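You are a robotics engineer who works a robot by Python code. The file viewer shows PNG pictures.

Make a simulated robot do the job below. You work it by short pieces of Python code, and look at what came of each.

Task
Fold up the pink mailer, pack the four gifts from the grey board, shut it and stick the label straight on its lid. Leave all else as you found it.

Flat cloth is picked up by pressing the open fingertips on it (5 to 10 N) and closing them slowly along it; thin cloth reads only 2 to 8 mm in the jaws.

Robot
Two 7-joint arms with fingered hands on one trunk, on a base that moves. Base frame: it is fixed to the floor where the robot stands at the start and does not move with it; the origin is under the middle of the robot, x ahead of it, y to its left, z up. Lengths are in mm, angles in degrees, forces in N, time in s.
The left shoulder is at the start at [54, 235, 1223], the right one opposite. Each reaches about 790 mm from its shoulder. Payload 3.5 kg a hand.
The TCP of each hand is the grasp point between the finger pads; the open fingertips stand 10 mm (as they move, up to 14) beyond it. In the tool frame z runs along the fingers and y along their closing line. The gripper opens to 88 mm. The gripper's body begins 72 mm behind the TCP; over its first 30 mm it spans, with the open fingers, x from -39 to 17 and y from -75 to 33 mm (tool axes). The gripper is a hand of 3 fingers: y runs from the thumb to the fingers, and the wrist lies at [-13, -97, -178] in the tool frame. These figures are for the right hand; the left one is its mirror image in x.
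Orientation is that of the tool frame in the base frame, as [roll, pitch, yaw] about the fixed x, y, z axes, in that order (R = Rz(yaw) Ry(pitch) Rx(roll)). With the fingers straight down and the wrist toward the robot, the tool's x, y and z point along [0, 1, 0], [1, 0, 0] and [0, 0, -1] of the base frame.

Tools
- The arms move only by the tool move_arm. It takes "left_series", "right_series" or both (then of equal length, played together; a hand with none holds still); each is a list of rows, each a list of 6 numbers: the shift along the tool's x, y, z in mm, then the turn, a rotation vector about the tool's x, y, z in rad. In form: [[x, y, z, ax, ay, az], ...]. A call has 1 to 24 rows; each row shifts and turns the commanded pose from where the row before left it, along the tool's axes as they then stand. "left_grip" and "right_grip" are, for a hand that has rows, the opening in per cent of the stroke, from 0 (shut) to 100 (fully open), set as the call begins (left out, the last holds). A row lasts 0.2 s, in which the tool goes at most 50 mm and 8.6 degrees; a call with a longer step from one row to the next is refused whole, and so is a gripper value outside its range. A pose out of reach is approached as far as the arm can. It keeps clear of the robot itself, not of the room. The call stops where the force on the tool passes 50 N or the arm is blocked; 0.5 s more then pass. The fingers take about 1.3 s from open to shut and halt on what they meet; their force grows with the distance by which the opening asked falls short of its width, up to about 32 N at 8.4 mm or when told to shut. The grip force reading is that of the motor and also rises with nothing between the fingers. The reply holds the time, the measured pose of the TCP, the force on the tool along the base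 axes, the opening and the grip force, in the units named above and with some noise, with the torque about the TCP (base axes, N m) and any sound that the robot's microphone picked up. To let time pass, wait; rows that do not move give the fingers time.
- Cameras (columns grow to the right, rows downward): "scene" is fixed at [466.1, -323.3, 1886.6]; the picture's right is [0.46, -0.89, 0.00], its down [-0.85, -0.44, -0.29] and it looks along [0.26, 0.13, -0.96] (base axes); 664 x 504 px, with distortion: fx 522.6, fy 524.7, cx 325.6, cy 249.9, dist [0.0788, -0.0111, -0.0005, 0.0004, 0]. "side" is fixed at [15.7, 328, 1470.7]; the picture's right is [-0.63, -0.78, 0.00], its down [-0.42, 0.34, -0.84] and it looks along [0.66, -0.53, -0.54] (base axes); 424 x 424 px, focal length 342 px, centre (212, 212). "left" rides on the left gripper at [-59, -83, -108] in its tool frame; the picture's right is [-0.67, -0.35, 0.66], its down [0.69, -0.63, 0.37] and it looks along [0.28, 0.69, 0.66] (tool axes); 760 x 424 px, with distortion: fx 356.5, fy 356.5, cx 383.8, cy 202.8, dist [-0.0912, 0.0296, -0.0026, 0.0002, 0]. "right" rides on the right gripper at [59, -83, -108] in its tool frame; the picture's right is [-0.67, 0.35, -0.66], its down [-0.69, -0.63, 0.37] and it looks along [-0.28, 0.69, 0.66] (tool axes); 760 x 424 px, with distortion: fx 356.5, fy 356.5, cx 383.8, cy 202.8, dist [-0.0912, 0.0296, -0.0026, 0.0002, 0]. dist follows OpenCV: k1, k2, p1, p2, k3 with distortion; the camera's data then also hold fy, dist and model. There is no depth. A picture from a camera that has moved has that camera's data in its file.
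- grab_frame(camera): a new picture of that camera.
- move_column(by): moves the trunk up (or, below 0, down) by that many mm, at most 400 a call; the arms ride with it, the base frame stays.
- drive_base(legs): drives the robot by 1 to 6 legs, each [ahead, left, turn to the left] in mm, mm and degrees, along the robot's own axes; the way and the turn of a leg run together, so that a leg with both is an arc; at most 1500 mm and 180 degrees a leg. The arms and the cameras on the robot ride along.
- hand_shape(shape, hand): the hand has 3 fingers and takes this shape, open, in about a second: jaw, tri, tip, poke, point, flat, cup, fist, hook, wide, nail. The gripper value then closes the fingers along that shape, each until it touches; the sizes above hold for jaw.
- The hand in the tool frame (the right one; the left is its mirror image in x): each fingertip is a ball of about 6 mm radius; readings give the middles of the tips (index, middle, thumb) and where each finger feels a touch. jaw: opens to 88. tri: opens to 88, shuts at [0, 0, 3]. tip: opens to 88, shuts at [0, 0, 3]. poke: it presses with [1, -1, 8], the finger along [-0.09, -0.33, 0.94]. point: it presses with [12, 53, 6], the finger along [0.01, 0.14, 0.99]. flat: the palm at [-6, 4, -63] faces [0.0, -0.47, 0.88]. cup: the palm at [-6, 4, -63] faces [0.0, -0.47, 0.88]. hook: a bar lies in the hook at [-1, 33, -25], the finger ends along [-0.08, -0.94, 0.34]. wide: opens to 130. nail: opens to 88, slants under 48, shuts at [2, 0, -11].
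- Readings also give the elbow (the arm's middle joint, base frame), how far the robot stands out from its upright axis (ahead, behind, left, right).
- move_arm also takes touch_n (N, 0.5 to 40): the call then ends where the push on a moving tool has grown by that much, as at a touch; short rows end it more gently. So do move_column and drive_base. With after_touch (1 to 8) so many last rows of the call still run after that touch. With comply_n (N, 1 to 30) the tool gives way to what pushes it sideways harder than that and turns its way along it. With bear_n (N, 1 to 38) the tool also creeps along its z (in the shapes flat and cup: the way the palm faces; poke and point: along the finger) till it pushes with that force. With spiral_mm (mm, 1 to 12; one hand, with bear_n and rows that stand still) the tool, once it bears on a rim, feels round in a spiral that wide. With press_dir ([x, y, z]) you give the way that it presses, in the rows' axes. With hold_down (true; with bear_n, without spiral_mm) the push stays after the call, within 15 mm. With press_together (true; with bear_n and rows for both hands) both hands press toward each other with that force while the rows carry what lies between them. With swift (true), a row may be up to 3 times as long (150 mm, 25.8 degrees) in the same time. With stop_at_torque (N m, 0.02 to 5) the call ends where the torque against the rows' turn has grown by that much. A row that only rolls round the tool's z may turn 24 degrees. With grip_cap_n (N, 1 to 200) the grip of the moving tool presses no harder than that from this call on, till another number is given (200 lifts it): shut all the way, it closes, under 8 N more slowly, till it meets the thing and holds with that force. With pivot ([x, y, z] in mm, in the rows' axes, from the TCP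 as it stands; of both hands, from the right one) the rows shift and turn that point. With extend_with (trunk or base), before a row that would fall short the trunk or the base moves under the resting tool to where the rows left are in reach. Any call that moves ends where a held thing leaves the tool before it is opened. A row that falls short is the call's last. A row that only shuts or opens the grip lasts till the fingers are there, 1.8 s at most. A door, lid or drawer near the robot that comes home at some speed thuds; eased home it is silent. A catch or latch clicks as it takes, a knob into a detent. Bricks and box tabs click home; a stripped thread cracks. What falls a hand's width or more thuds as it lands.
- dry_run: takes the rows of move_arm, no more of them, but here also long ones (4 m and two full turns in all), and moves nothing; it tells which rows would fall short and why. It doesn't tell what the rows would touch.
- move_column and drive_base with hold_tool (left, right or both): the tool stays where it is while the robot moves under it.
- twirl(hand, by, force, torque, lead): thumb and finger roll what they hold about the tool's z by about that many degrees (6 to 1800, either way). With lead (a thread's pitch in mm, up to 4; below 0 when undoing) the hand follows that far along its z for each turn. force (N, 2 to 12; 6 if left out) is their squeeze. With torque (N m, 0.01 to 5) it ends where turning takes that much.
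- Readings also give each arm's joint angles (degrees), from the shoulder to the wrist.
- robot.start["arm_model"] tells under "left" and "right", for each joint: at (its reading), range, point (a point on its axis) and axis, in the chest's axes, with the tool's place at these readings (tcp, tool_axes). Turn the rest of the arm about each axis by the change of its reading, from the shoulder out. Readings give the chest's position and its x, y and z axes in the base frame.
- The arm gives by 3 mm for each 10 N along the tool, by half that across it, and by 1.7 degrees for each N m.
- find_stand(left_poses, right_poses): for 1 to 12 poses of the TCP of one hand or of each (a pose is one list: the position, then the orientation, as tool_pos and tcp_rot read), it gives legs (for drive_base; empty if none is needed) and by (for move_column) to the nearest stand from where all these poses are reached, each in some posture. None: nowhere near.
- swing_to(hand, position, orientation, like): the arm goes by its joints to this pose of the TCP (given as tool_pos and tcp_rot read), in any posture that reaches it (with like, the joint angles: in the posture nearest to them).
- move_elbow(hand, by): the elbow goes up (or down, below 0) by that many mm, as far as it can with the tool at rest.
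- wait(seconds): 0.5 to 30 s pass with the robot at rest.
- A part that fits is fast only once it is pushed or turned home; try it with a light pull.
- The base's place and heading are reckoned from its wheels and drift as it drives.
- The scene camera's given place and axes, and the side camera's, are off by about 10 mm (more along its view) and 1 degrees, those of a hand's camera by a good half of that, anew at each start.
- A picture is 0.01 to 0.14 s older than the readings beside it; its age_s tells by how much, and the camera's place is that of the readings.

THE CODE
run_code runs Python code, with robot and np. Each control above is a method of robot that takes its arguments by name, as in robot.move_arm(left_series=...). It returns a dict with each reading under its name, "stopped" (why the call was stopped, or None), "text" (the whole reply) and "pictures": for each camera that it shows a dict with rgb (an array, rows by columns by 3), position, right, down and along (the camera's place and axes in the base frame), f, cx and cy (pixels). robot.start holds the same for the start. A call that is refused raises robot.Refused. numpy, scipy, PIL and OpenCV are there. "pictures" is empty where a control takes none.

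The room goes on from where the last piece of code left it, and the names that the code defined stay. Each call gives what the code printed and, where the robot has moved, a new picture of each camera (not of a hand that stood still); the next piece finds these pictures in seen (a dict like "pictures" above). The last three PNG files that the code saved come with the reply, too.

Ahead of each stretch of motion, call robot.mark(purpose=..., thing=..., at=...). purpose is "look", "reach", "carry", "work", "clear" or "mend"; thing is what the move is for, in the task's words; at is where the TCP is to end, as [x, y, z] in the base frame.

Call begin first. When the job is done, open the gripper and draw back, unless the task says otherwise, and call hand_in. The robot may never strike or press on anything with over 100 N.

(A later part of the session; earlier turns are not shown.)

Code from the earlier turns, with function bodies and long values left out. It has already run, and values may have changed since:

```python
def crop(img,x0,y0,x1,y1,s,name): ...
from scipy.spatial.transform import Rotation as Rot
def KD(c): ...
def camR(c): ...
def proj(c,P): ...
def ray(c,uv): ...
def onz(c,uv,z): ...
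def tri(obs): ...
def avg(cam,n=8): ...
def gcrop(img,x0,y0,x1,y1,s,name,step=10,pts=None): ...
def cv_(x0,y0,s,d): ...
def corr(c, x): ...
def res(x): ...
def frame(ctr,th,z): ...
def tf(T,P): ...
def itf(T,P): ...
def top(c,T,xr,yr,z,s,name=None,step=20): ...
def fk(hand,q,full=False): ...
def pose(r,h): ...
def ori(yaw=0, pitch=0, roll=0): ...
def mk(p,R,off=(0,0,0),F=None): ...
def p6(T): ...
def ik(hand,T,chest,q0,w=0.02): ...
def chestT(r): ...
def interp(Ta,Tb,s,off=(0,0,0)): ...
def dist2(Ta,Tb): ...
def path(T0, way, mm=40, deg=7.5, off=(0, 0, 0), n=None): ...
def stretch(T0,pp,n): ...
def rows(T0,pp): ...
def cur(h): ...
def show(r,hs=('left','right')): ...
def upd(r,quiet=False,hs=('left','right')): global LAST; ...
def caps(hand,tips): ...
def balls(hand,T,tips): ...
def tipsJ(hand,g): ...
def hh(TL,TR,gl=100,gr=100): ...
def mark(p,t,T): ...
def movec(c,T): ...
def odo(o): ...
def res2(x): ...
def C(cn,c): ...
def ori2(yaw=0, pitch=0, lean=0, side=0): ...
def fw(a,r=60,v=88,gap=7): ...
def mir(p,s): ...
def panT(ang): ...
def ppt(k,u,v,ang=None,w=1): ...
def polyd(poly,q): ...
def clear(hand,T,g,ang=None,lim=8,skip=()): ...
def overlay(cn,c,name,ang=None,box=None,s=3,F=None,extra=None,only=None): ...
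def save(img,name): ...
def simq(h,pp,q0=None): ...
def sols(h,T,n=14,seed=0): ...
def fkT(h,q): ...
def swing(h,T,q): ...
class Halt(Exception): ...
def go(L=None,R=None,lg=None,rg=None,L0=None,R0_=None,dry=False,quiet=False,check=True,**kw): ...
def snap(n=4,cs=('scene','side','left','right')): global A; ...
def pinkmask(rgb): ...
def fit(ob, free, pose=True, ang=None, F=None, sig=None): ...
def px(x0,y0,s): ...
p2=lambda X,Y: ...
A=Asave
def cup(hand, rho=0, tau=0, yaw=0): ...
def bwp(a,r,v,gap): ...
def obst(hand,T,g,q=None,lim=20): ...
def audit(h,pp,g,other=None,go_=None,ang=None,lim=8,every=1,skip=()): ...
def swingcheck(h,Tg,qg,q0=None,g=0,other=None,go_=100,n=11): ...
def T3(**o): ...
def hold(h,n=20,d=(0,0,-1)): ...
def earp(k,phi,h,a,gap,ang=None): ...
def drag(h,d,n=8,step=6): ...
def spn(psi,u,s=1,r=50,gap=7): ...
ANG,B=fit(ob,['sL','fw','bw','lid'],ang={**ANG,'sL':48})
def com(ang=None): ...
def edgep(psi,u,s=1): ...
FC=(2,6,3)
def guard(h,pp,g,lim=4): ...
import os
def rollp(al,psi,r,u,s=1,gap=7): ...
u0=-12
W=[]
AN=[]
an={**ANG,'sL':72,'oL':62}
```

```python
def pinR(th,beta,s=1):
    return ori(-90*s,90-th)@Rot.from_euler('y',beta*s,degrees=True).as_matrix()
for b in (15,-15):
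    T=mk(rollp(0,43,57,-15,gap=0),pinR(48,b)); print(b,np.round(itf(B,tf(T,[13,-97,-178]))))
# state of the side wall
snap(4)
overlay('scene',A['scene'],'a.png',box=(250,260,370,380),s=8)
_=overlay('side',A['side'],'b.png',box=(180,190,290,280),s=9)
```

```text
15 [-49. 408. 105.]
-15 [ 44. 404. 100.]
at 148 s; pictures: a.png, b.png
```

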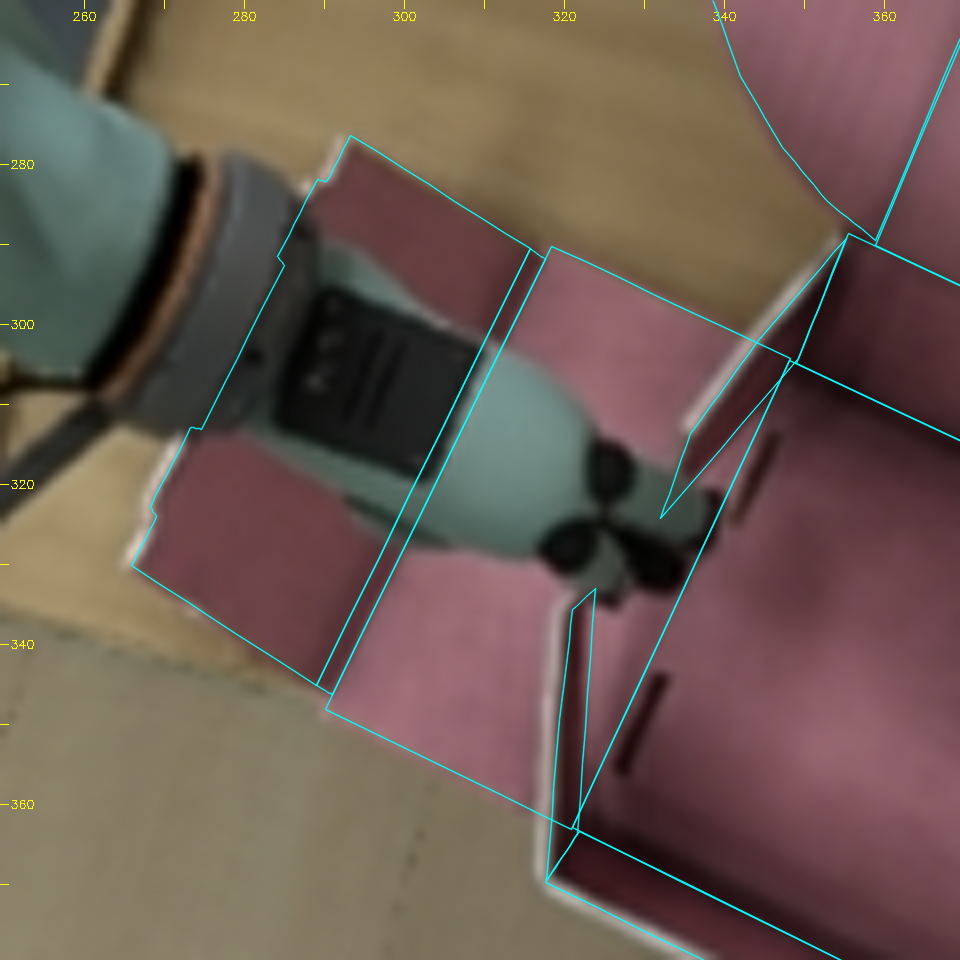

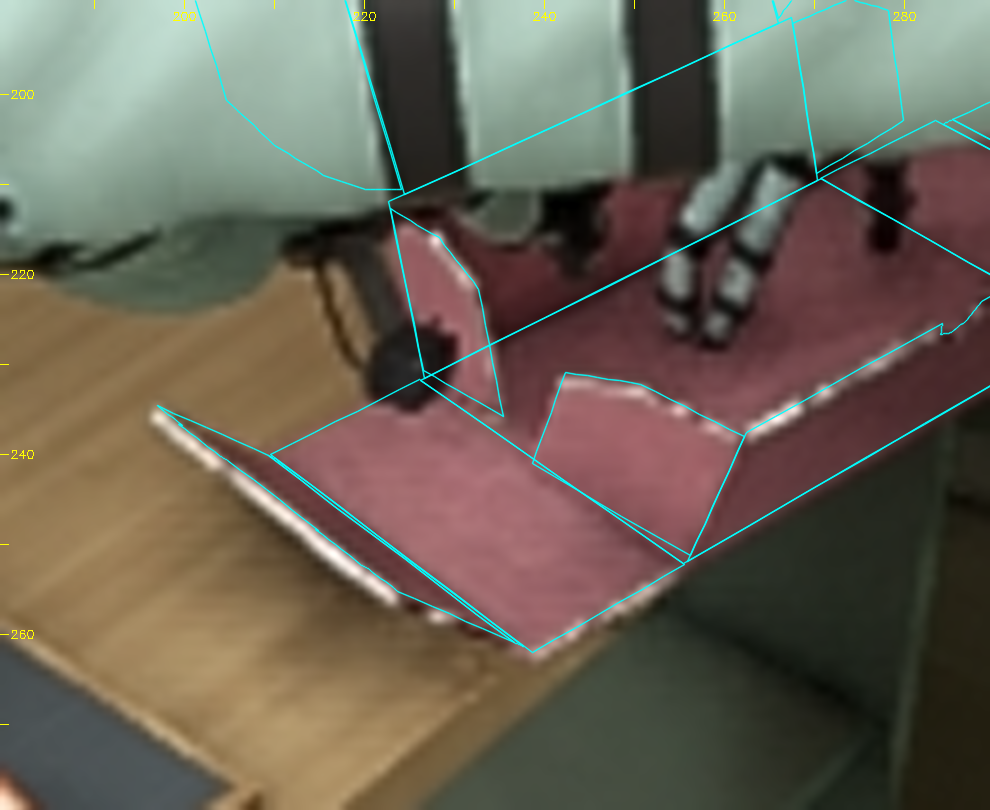

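```python
ANG['sL']=41.
u0=-15
Tp=mk(rollp(0,41,58,u0,gap=0),pinR(48,15),(0,0,2))
Ta=mk(rollp(0,42,98,u0-8,gap=0),pinR(48,15),(0,0,2))
Tm=mk((-20,205,108),pinR(54,10),(0,0,2))
P=path(cur('left'),[Tm,Ta,(Tp,20)])
audit('left',P,35,cur('right'),100)
LF=[];AN=[]
for al in (6,13,21,30,39,48,57,66,75,84,91,97,102):
    ps=41-21*min(1,al/90); thh=al+ps+7-17*al/102
    LF.append(mk(rollp(al,ps,58,u0,gap=0),pinR(thh,15),(0,0,2))); AN.append({**ANG,'sL':ps,'oL':al})
print()
audit('left',P+LF,0,cur('right'),100,[ANG]*len(P)+AN,skip=('iL',))
print([np.round(dist2(a,b),1).tolist() for a,b in zip([Tp]+LF[:-1],LF)])
go(L=P+LF,dry=True);
```

```text
0 [-17, 145, 108] [] [] (125, 'midD', 'idxP') [68, 66, -98, 106, -7, 37, 42] 0.0 [-189, 481, 382]
1 [-18, 176, 109] [] [] (153, 'midD', 'idxP') [65, 70, -96, 105, -8, 44, 35] 0.0 [-210, 493, 381]
2 [-20, 206, 110] [] [] (181, 'idxD', 'idxP') [62, 73, -94, 102, -9, 51, 28] 0.0 [-227, 502, 381]
3 [-22, 229, 89] [] [] (196, 'idxD', 'idxP') [56, 72, -92, 96, -8, 58, 20] 0.0 [-238, 503, 362]
4 [-24, 251, 68] [] [] (214, 'idxD', 'idxP') [50, 70, -90, 89, -8, 66, 12] 0.0 [-245, 502, 342]
5 [-21, 241, 59] [] [] (203, 'idxD', 'idxP') [50, 68, -90, 88, -8, 65, 12] 0.0 [-240, 498, 333]
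6 [-18, 232, 50] [] [('gifts', 'cam', 17)] (192, 'idxD', 'idxP') [50, 66, -90, 87, -8, 64, 11] 0.0 [-235, 493, 324]
7 [-16, 222, 40] [] [('gifts', 'cam', 9)] (182, 'idxD', 'idxP') [49, 64, -90, 86, -7, 63, 11] 0.0 [-230, 487, 316]

0 [-17, 145, 108] [] [] (132, 'midD', 'idxP') [68, 66, -98, 106, -7, 37, 42] 0.0 [-189, 481, 382]
1 [-18, 176, 109] [] [] (160, 'midD', 'idxP') [65, 70, -96, 105, -8, 44, 35] 0.0 [-210, 493, 381]
2 [-20, 206, 110] [] [] (189, 'idxD', 'idxP') [62, 73, -94, 102, -9, 51, 28] 0.0 [-227, 502, 381]
3 [-22, 229, 89] [] [] (205, 'idxD', 'idxP') [56, 72, -92, 96, -8, 58, 20] 0.0 [-238, 503, 362]
4 [-24, 251, 68] [] [] (224, 'idxD', 'idxP') [50, 70, -90, 89, -8, 66, 12] 0.0 [-245, 502, 342]
5 [-21, 241, 59] [] [] (213, 'idxD', 'idxP') [50, 68, -90, 88, -8, 65, 12] 0.0 [-240, 498, 333]
6 [-18, 232, 50] [] [('gifts', 'cam', 17)] (203, 'idxD', 'idxP') [50, 66, -90, 87, -8, 64, 11] 0.0 [-235, 493, 324]
7 [-16, 222, 40] [] [('gifts', 'cam', 9)] (193, 'idxD', 'idxP') [49, 64, -90, 86, -7, 63, 11] 0.0 [-230, 487, 316]
8 [-16, 218, 51] [] [] (189, 'idxD', 'idxP') [52, 67, -91, 91, -7, 56, 15] 0.0 [-230, 493, 332]
9 [-16, 213, 63] [] [] (185, 'idxD', 'idxP') [55, 69, -93, 97, -6, 48, 20] 0.0 [-229, 497, 351]
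10 [-16, 205, 76] [] [] (178, 'idxD', 'idxP') [60, 71, -95, 103, -7, 40, 26] 0.0 [-225, 499, 372]
11 [-16, 194, 90] [] [] (170, 'idxD', 'idxP') [68, 72, -100, 110, -8, 30, 34] 0.0 [-215, 498, 396]
12 [-16, 181, 102] [] [] (162, 'idxD', 'idxP') [77, 72, -107, 115, -8, 21, 42] 0.0 [-199, 490, 422]
13 [-16, 167, 112] [] [] (152, 'idxD', 'idxP') [88, 69, -116, 119, -6, 13, 49] 0.0 [-176, 474, 451]
14 [-16, 151, 119] [] [] (141, 'idxD', 'idxP') [98, 63, -123, 122, -3, 5, 55] 0.0 [-151, 448, 482]
15 [-16, 134, 125] [] [] (127, 'midP', 'palm1') [106, 56, -129, 124, 3, -2, 60] 0.0 [-126, 413, 510]
16 [-16, 116, 128] [] [] (112, 'midP', 'palm1') [113, 48, -132, 125, 9, -8, 64] 0.0 [-105, 370, 536]
17 [-16, 99, 128] [] [] (95, 'midP', 'palm1') [119, 39, -134, 124, 15, -11, 68] 0.0 [-90, 319, 557]
18 [-16, 85, 127] [] [] (81, 'midP', 'palm1') [124, 31, -136, 123, 20, -13, 70] 0.0 [-85, 274, 571]
19 [-16, 72, 124] [] [] (67, 'midP', 'palm1') [128, 22, -137, 121, 25, -12, 73] 0.0 [-86, 223, 582]
20 [-16, 61, 120] [] [] (56, 'midP', 'palm1') [132, 15, -138, 118, 29, -10, 75] 0.0 [-92, 178, 587]
[[11.4, 3.6], [13.3, 4.2], [15.3, 4.8], [17.3, 5.4], [17.4, 5.4], [17.5, 5.4], [17.6, 5.4], [17.7, 5.4], [17.8, 5.4], [17.8, 5.4], [14.1, 4.4], [13.4, 5.0], [11.1, 4.2]]
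every row is in reach
left fingertips at the last pose, as now bent (base frame): [[605.0, -322.0, 922.0], [619.0, -328.0, 921.0], [610.0, -339.0, 921.0]]
at 150 s; pictures: scene, side
```

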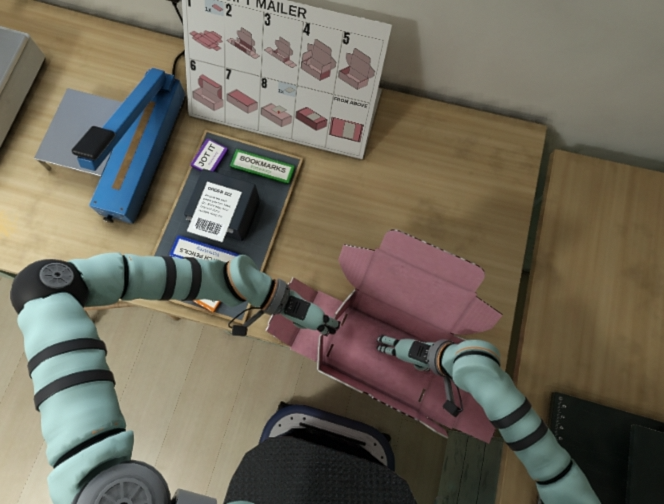

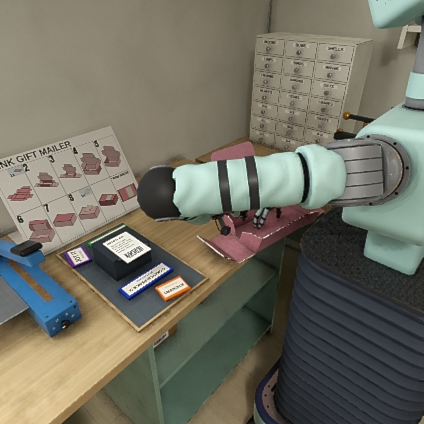

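```python
Tp=mk(rollp(0,45,58,u0,gap=0),pinR(52,15),(0,0,2))
Ta=mk(rollp(0,45,96,u0-8,gap=0),pinR(52,15),(0,0,2))
P=path(cur('left'),[Tm,Ta,(Tp,20)])
guard('left',P,35)
mark('mend','left side wall of the pink mailer',Tp)
r=go(L=P,lg=35)
r=go(L=[Tp]*1,lg=0,grip_cap_n=14)
snap(2)
an={**ANG,'sL':46}
overlay('scene',A['scene'],'a.png',ang=an,box=(200,220,400,400),s=5)
_=overlay('left',A['left'],'c.png',ang=an,s=2,only=('oL','iL','sL'))
```

```text
t 151.6 stopped None
left tcpB [-14.8 219.7  41.8] F [ 0.5 -0.   0. ] w 29.2 ff 0.0 tipsB [[-18.0, 199.4, 51.9], [-5.4, 202.9, 54.1], [-13.9, 235.1, 25.7]] q [51.0, 66.0, -91.0, 90.0, -7.0, 57.0, 14.0] elb [390.0, 95.0, 1127.0]
  > right_still pressing with: 20
  > right_touch: [-, [-8.1, 51.9, 8.6], [3.1, -55.0, 6.2]]
  > left joints allow a turn about the tool's z of: [190.0, -70.0]
t 152.4 stopped None
left tcpB [-15.4 219.5  44.1] F [-0.7  0.6 -0.6] w 13.9 ff 0.0 tipsB [[-18.7, 206.2, 48.2], [-5.9, 208.1, 50.2], [-14.7, 229.6, 32.7]] q [51.0, 66.0, -91.0, 91.0, -7.0, 56.0, 14.0] elb [387.0, 98.0, 1130.0]
  > right_still pressing with: 20
  > right_touch: [-, [-7.2, 51.9, 8.6], [2.0, -54.8, 6.4]]
  > left joints allow a turn about the tool's z of: [190.0, -60.0]
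at 153 s; pictures: scene, left, side, a.png, c.png
```

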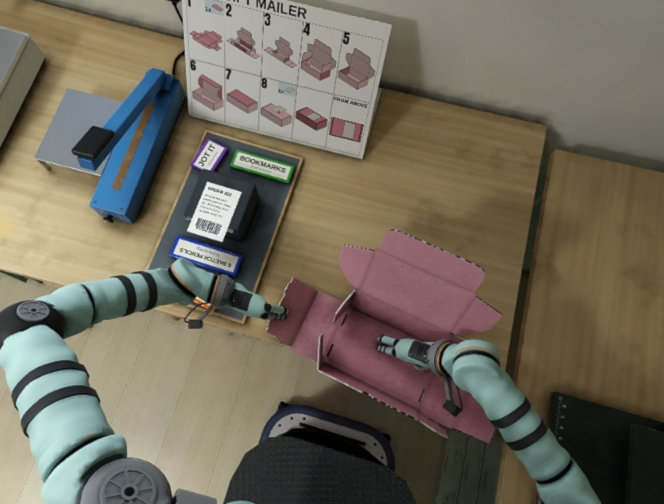

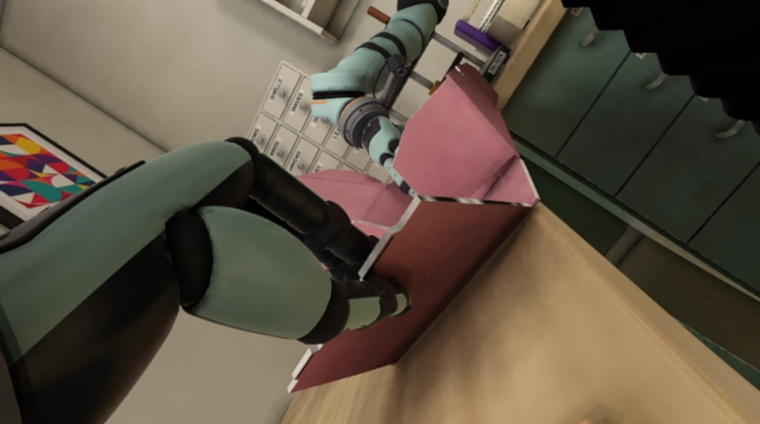

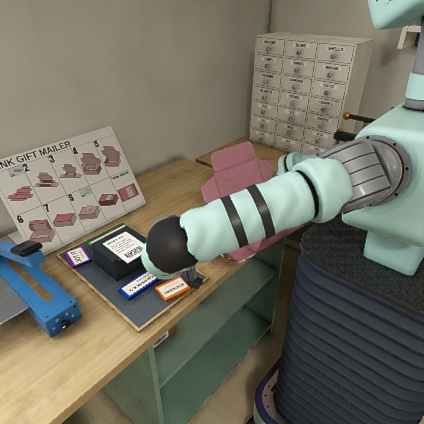

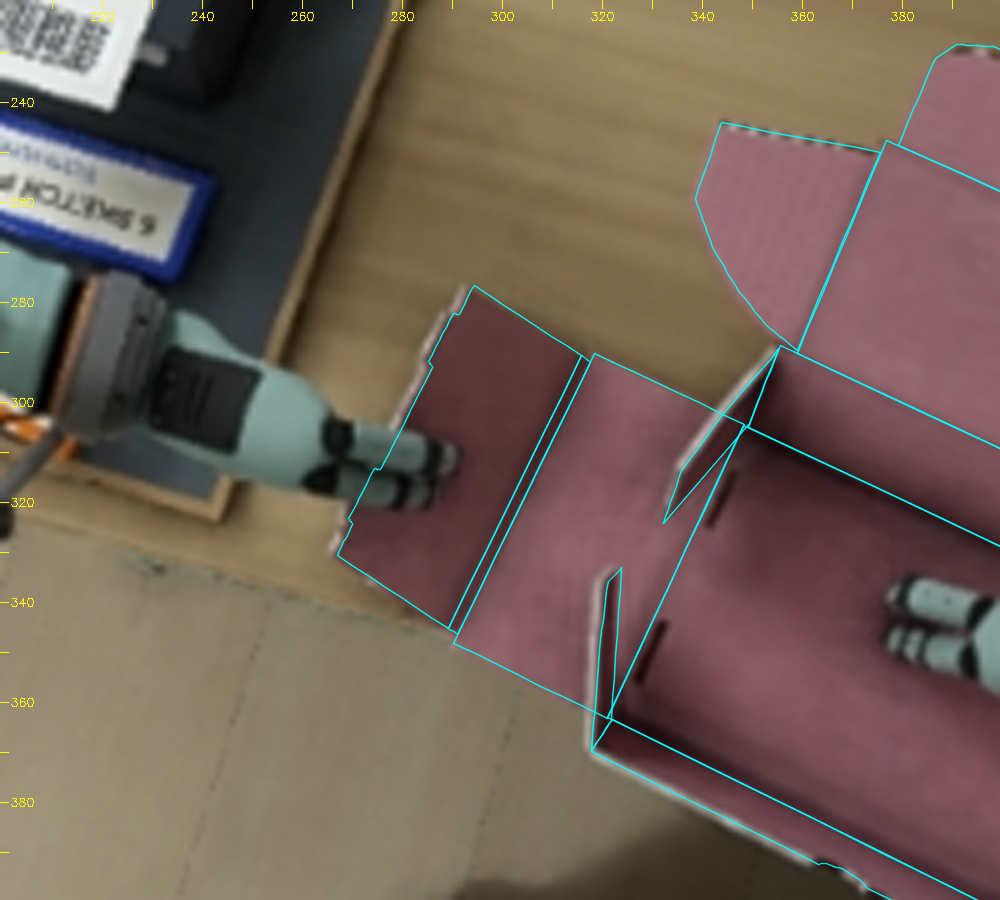

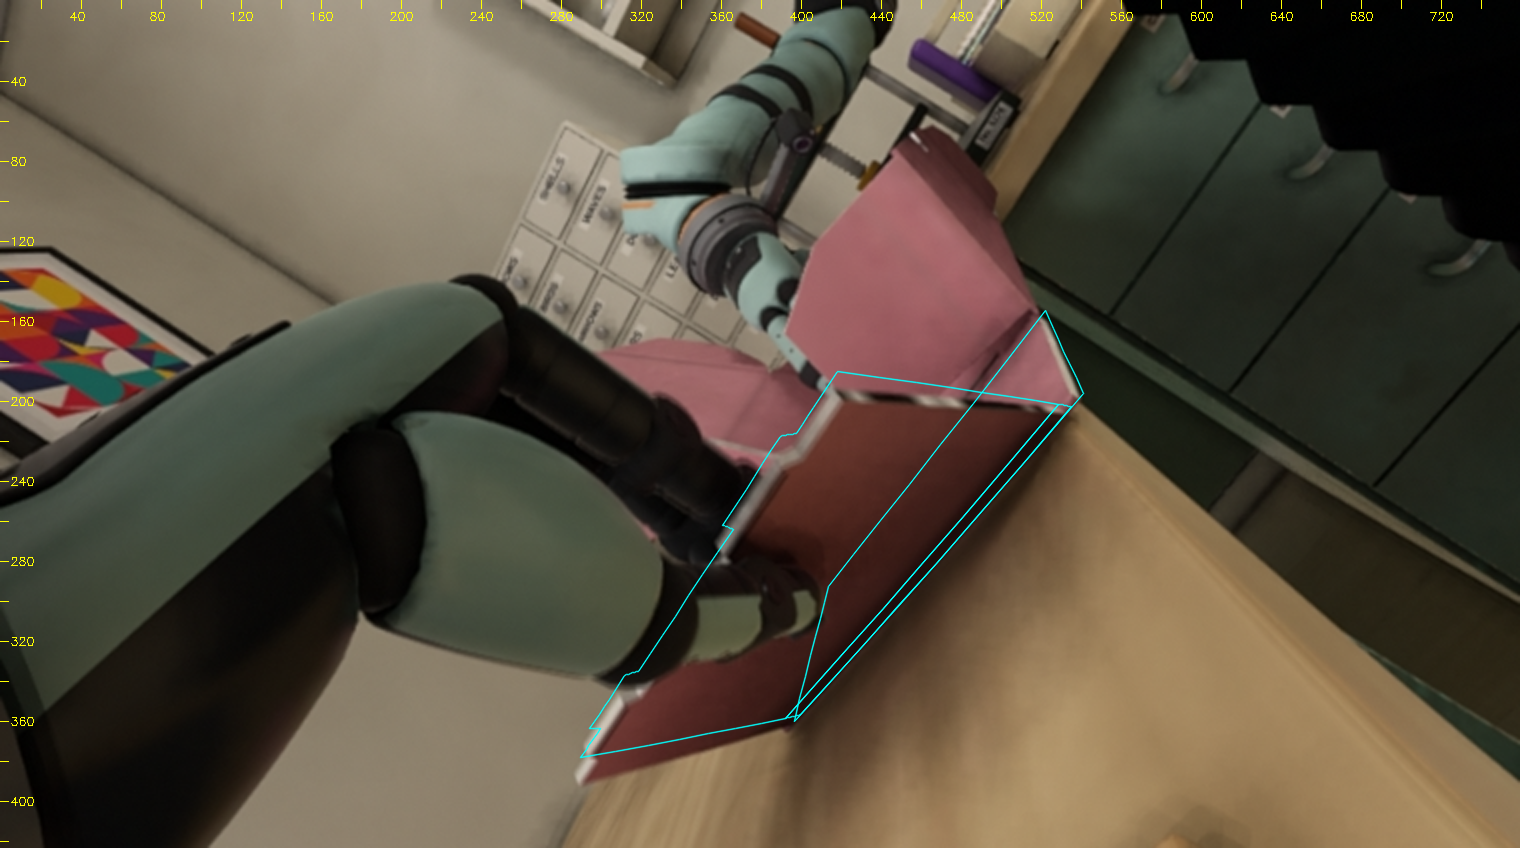

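```python
r=robot.move_arm(left_series=[[0]*6],left_grip=0); upd(r,hs=('left',))
LF=[];AN=[]
for al in (4,9,16,24,33,42,51,60,69,78,86,93,98,102):
    ps=45-31*min(1,al/95); thh=al+ps+7-19*al/102
    LF.append(mk(rollp(al,ps,58,u0,gap=0),pinR(thh,15),(0,0,2))); AN.append({**ANG,'sL':ps,'oL':al})
mark('work','left side wall of the pink mailer',LF[-1])
r=go(L=LF)
snap(3)
an=AN[-1]
overlay('scene',A['scene'],'a.png',ang=an,box=(240,200,540,460),s=4)
overlay('right',A['right'],'b.png',ang=an,s=2)
_=overlay('left',A['left'],'c.png',ang=an,s=2)
```

```text
t 155.9 stopped None
left tcpB [-16.3 219.8  43.8] F [-0.9 -2.   0.4] w 0.0 ff 14.2 tipsB [[-17.1, 215.7, 42.7], [-6.7, 217.2, 45.2], [-14.3, 225.4, 36.8]] q [51.0, 66.0, -91.0, 91.0, -7.0, 56.0, 14.0] elb [387.0, 98.0, 1130.0]
  > left_mean force: [-1.91, -0.67, -0.22]
  > left_touch: [[-2.7, -1.2, 4.7], [8.5, -1.5, 3.6], [0.5, -4.8, 1.2]]
  > right_mean force: [-1.44, -1.07, 20.47]
  > right_still pressing with: 20
  > right_touch: [-, [-7.9, 51.4, 9.2], [3.8, -55.7, 5.7]]
  > left joints allow a turn about the tool's z of: [190.0, -60.0]
t 159.3 stopped None
left tcpB [-15.7  67.7 123.7] F [-3.1  6.1 -6.9] w 0.0 ff 14.3 tipsB [[-16.5, 66.0, 119.7], [-5.7, 64.5, 120.6], [-13.0, 76.2, 123.5]] q [126.0, 26.0, -136.0, 122.0, 18.0, -13.0, 79.0] elb [539.0, -154.0, 1376.0]
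  > left_touch: [[-1.1, -1.3, 1.6], [10.5, -1.8, 2.5], [0.5, -5.0, 4.1]]
  > right_still pressing with: 20
  > right_touch: [-, [-7.2, 51.9, 9.4], [2.9, -53.3, 6.7]]
  > left joints allow a turn about the tool's z of: [60.0, -90.0]
at 160 s; pictures: scene, left, side, a.png, b.png, c.png
```

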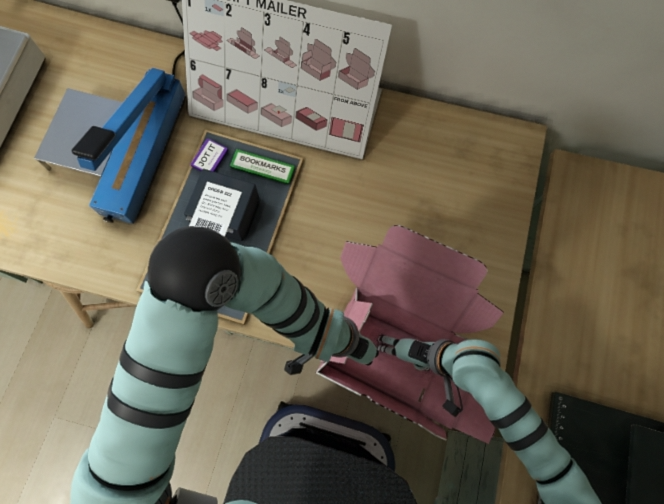

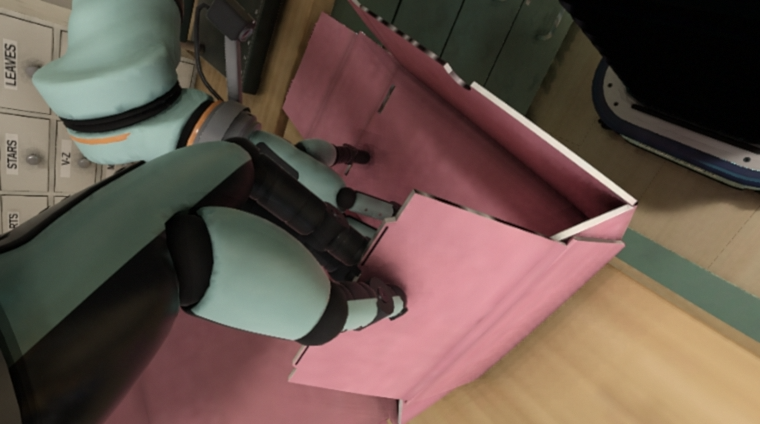

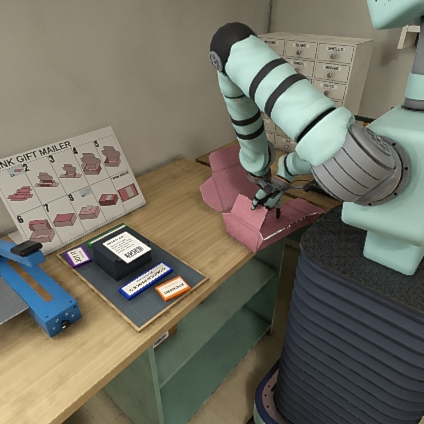

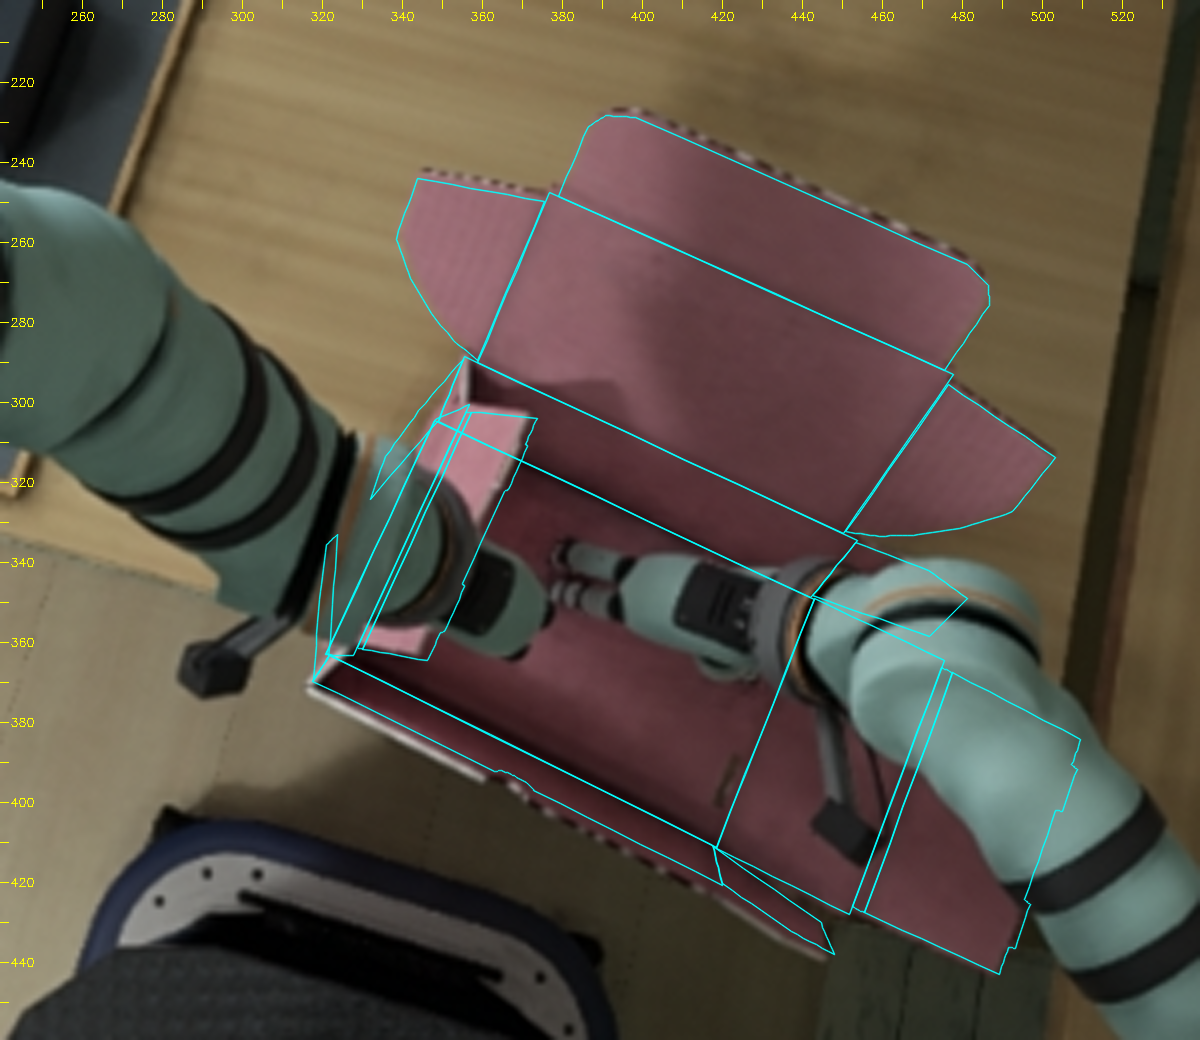

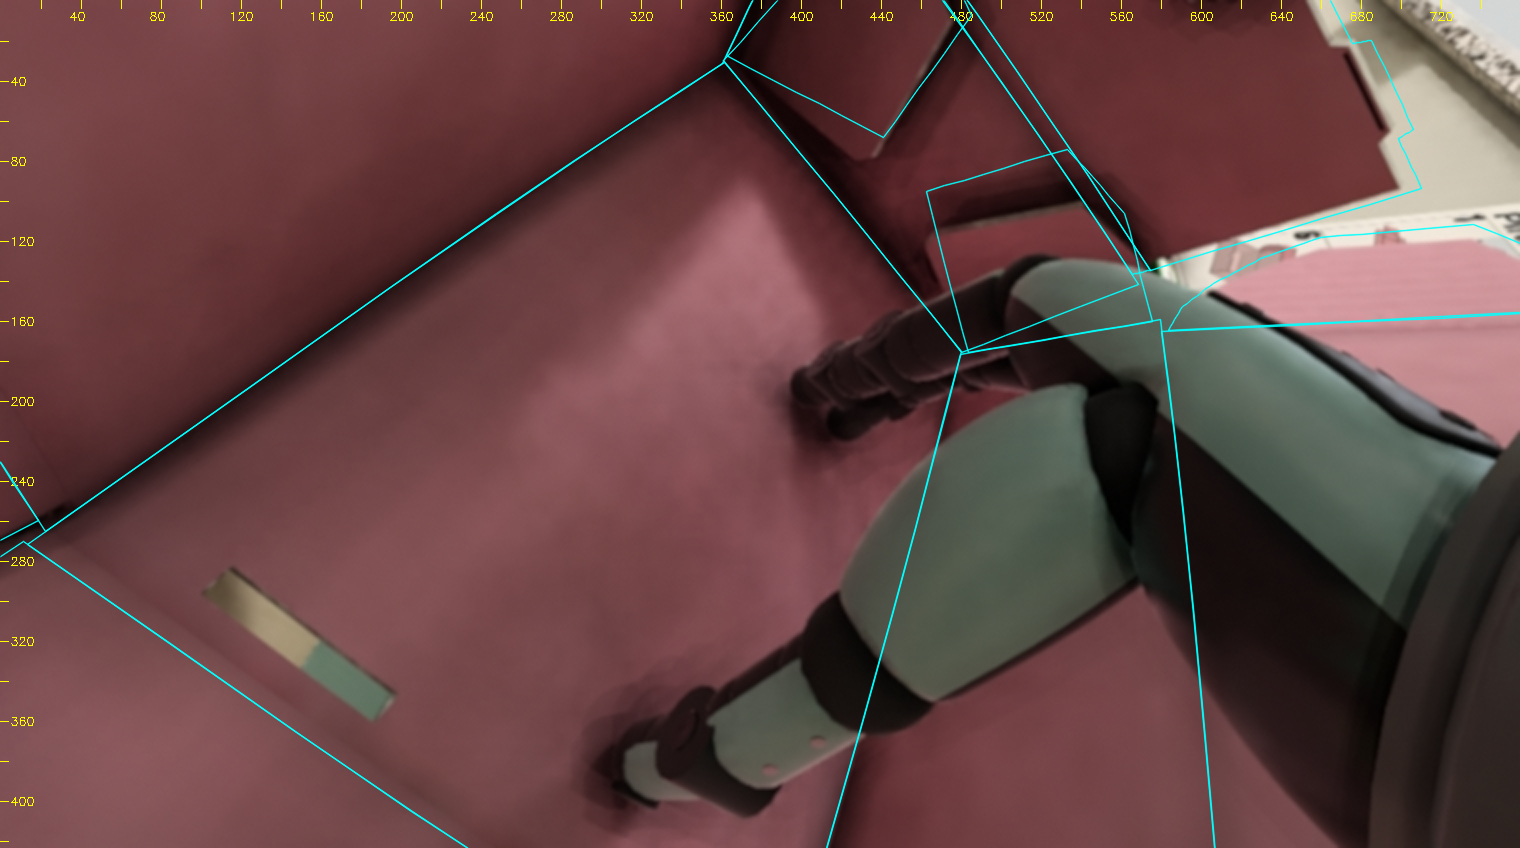

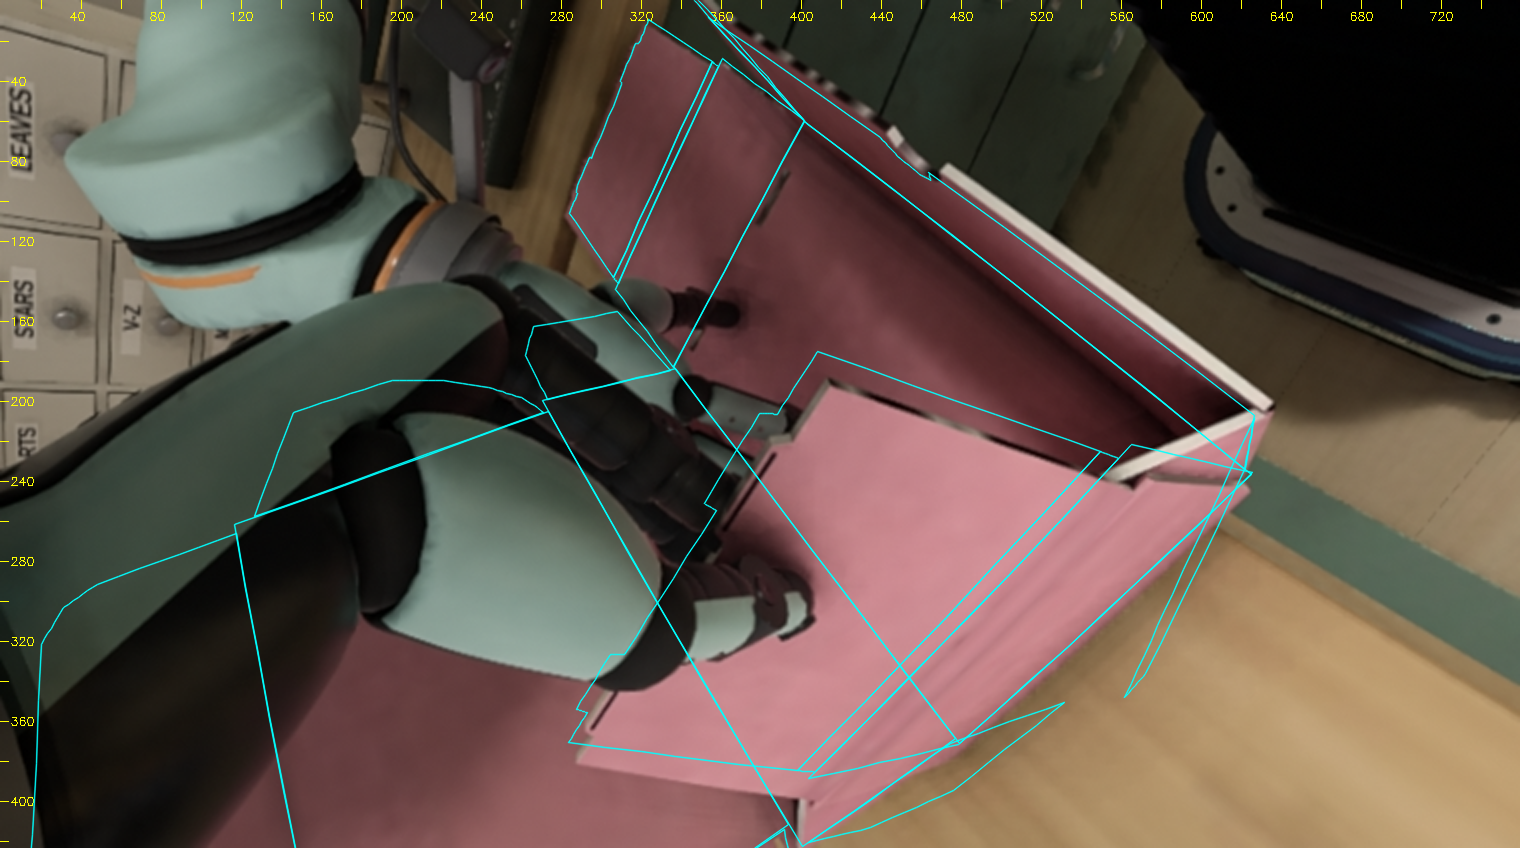

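```python
def clawR(pitch,beta,s=1): return pinR(90-pitch,beta,s)
gC=56; dC=13+86.6*gC/100
def FT(d,s=1): return (2*s,d/2,3)
def TT(d): return (0,-d/2,2)
RT=[];AN=[];GG=[]
for al,ps,pi,d in [(95,16,-8,20),(86,20,-1,33),(77,25,6,46),(68,30,13,58),(59,34,20,dC),(50,38,27,dC)]:
    RT.append(mk(rollp(al,ps,61,-15),clawR(pi,15),TT(d))); AN.append({**ANG,'sL':ps,'oL':al}); GG.append((d-13)/.866)
for p,pi in [((-12,148,146),33),((-9,180,139),39),((-6,192,118),44),((-5,188,96),47)]:
    RT.append(mk(p,clawR(pi,15),FT(dC))); AN.append({**ANG,'sL':40,'oL':43}); GG.append(gC)
audit('left',RT,GG,cur('right'),100,AN)
print([np.round(dist2(a,b),1).tolist() for a,b in zip([cur('left')]+RT[:-1],RT)])
```

```text
0 [-16, 75, 131] [('iL', 'thD', -1.5)] [] (79, 'midP', 'palm1') [121, 35, -133, 123, 12, -12, 76] 0.0 [-86, 296, 560]
1 [-16, 85, 133] [('iL', 'thD', -1.5)] [] (85, 'midD', 'palm1') [113, 45, -129, 124, 5, -10, 72] 0.0 [-96, 353, 534]
2 [-16, 94, 135] [('iL', 'thD', -1.5)] [] (90, 'midD', 'palm1') [105, 53, -124, 124, -1, -5, 68] 0.0 [-115, 401, 502]
3 [-16, 104, 136] [('iL', 'thD', -1.5)] [] (96, 'midD', 'palm1') [94, 61, -116, 123, -5, 2, 62] 0.0 [-140, 441, 466]
4 [-16, 119, 135] [('iL', 'thD', -1.5)] [] (109, 'idxD', 'palm1') [82, 67, -106, 121, -8, 11, 54] 0.0 [-172, 471, 430]
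5 [-16, 135, 131] [('iL', 'thD', -1.5)] [] (123, 'idxD', 'palm1') [70, 70, -96, 117, -7, 21, 44] 0.0 [-200, 489, 398]
6 [-15, 175, 131] [] [] (158, 'idxD', 'idxP') [63, 74, -91, 111, -6, 36, 34] 0.0 [-230, 504, 388]
7 [-12, 205, 121] [] [] (180, 'idxD', 'idxP') [57, 74, -88, 103, -6, 50, 25] 0.0 [-242, 506, 372]
8 [-9, 216, 98] [] [] (182, 'idxD', 'idxP') [52, 70, -86, 95, -7, 60, 18] 0.0 [-239, 500, 344]
9 [-8, 211, 75] [] [] (171, 'idxD', 'idxP') [49, 65, -86, 89, -7, 65, 14] 0.0 [-234, 490, 319]
[[10.4, 6.5], [10.1, 7.0], [9.1, 7.0], [9.7, 7.0], [14.8, 7.0], [16.4, 7.0], [40.5, 6.0], [32.0, 6.0], [25.5, 5.0], [23.8, 3.0]]
at 160 s; pictures: none, as the robot has not moved
```

```python
guard('left',RT,gC)
mark('reach','left side wall of the pink mailer',RT[-1])
try:
    r=go(L=RT,lg=gC,grip_cap_n=25)
except Halt as e: print('halt',e)
snap(3)
an={**ANG,'sL':40,'oL':43}
overlay('scene',A['scene'],'a.png',ang=an,box=(240,200,540,460),s=4)
overlay('right',A['right'],'b.png',ang=an,s=2)
_=overlay('left',A['left'],'c.png',ang=an,s=2)
```

```text
t 163.0 stopped None
left tcpB [ -6.2 208.9  75.2] F [-0.2 -0.3  0.3] w 49.9 ff 0.0 tipsB [[-10.1, 184.7, 95.0], [3.3, 188.0, 97.4], [-5.1, 227.8, 49.7]] q [45.0, 65.0, -80.0, 89.0, -11.0, 65.0, 17.0] elb [376.0, 97.0, 1111.0]
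  > right_still pressing with: 20
  > right_touch: [-, [-6.3, 51.9, 8.7], [3.3, -54.1, 6.0]]
  > left joints allow a turn about the tool's z of: [200.0, -70.0]
at 164 s; pictures: scene, left, side, a.png, b.png, c.png
```

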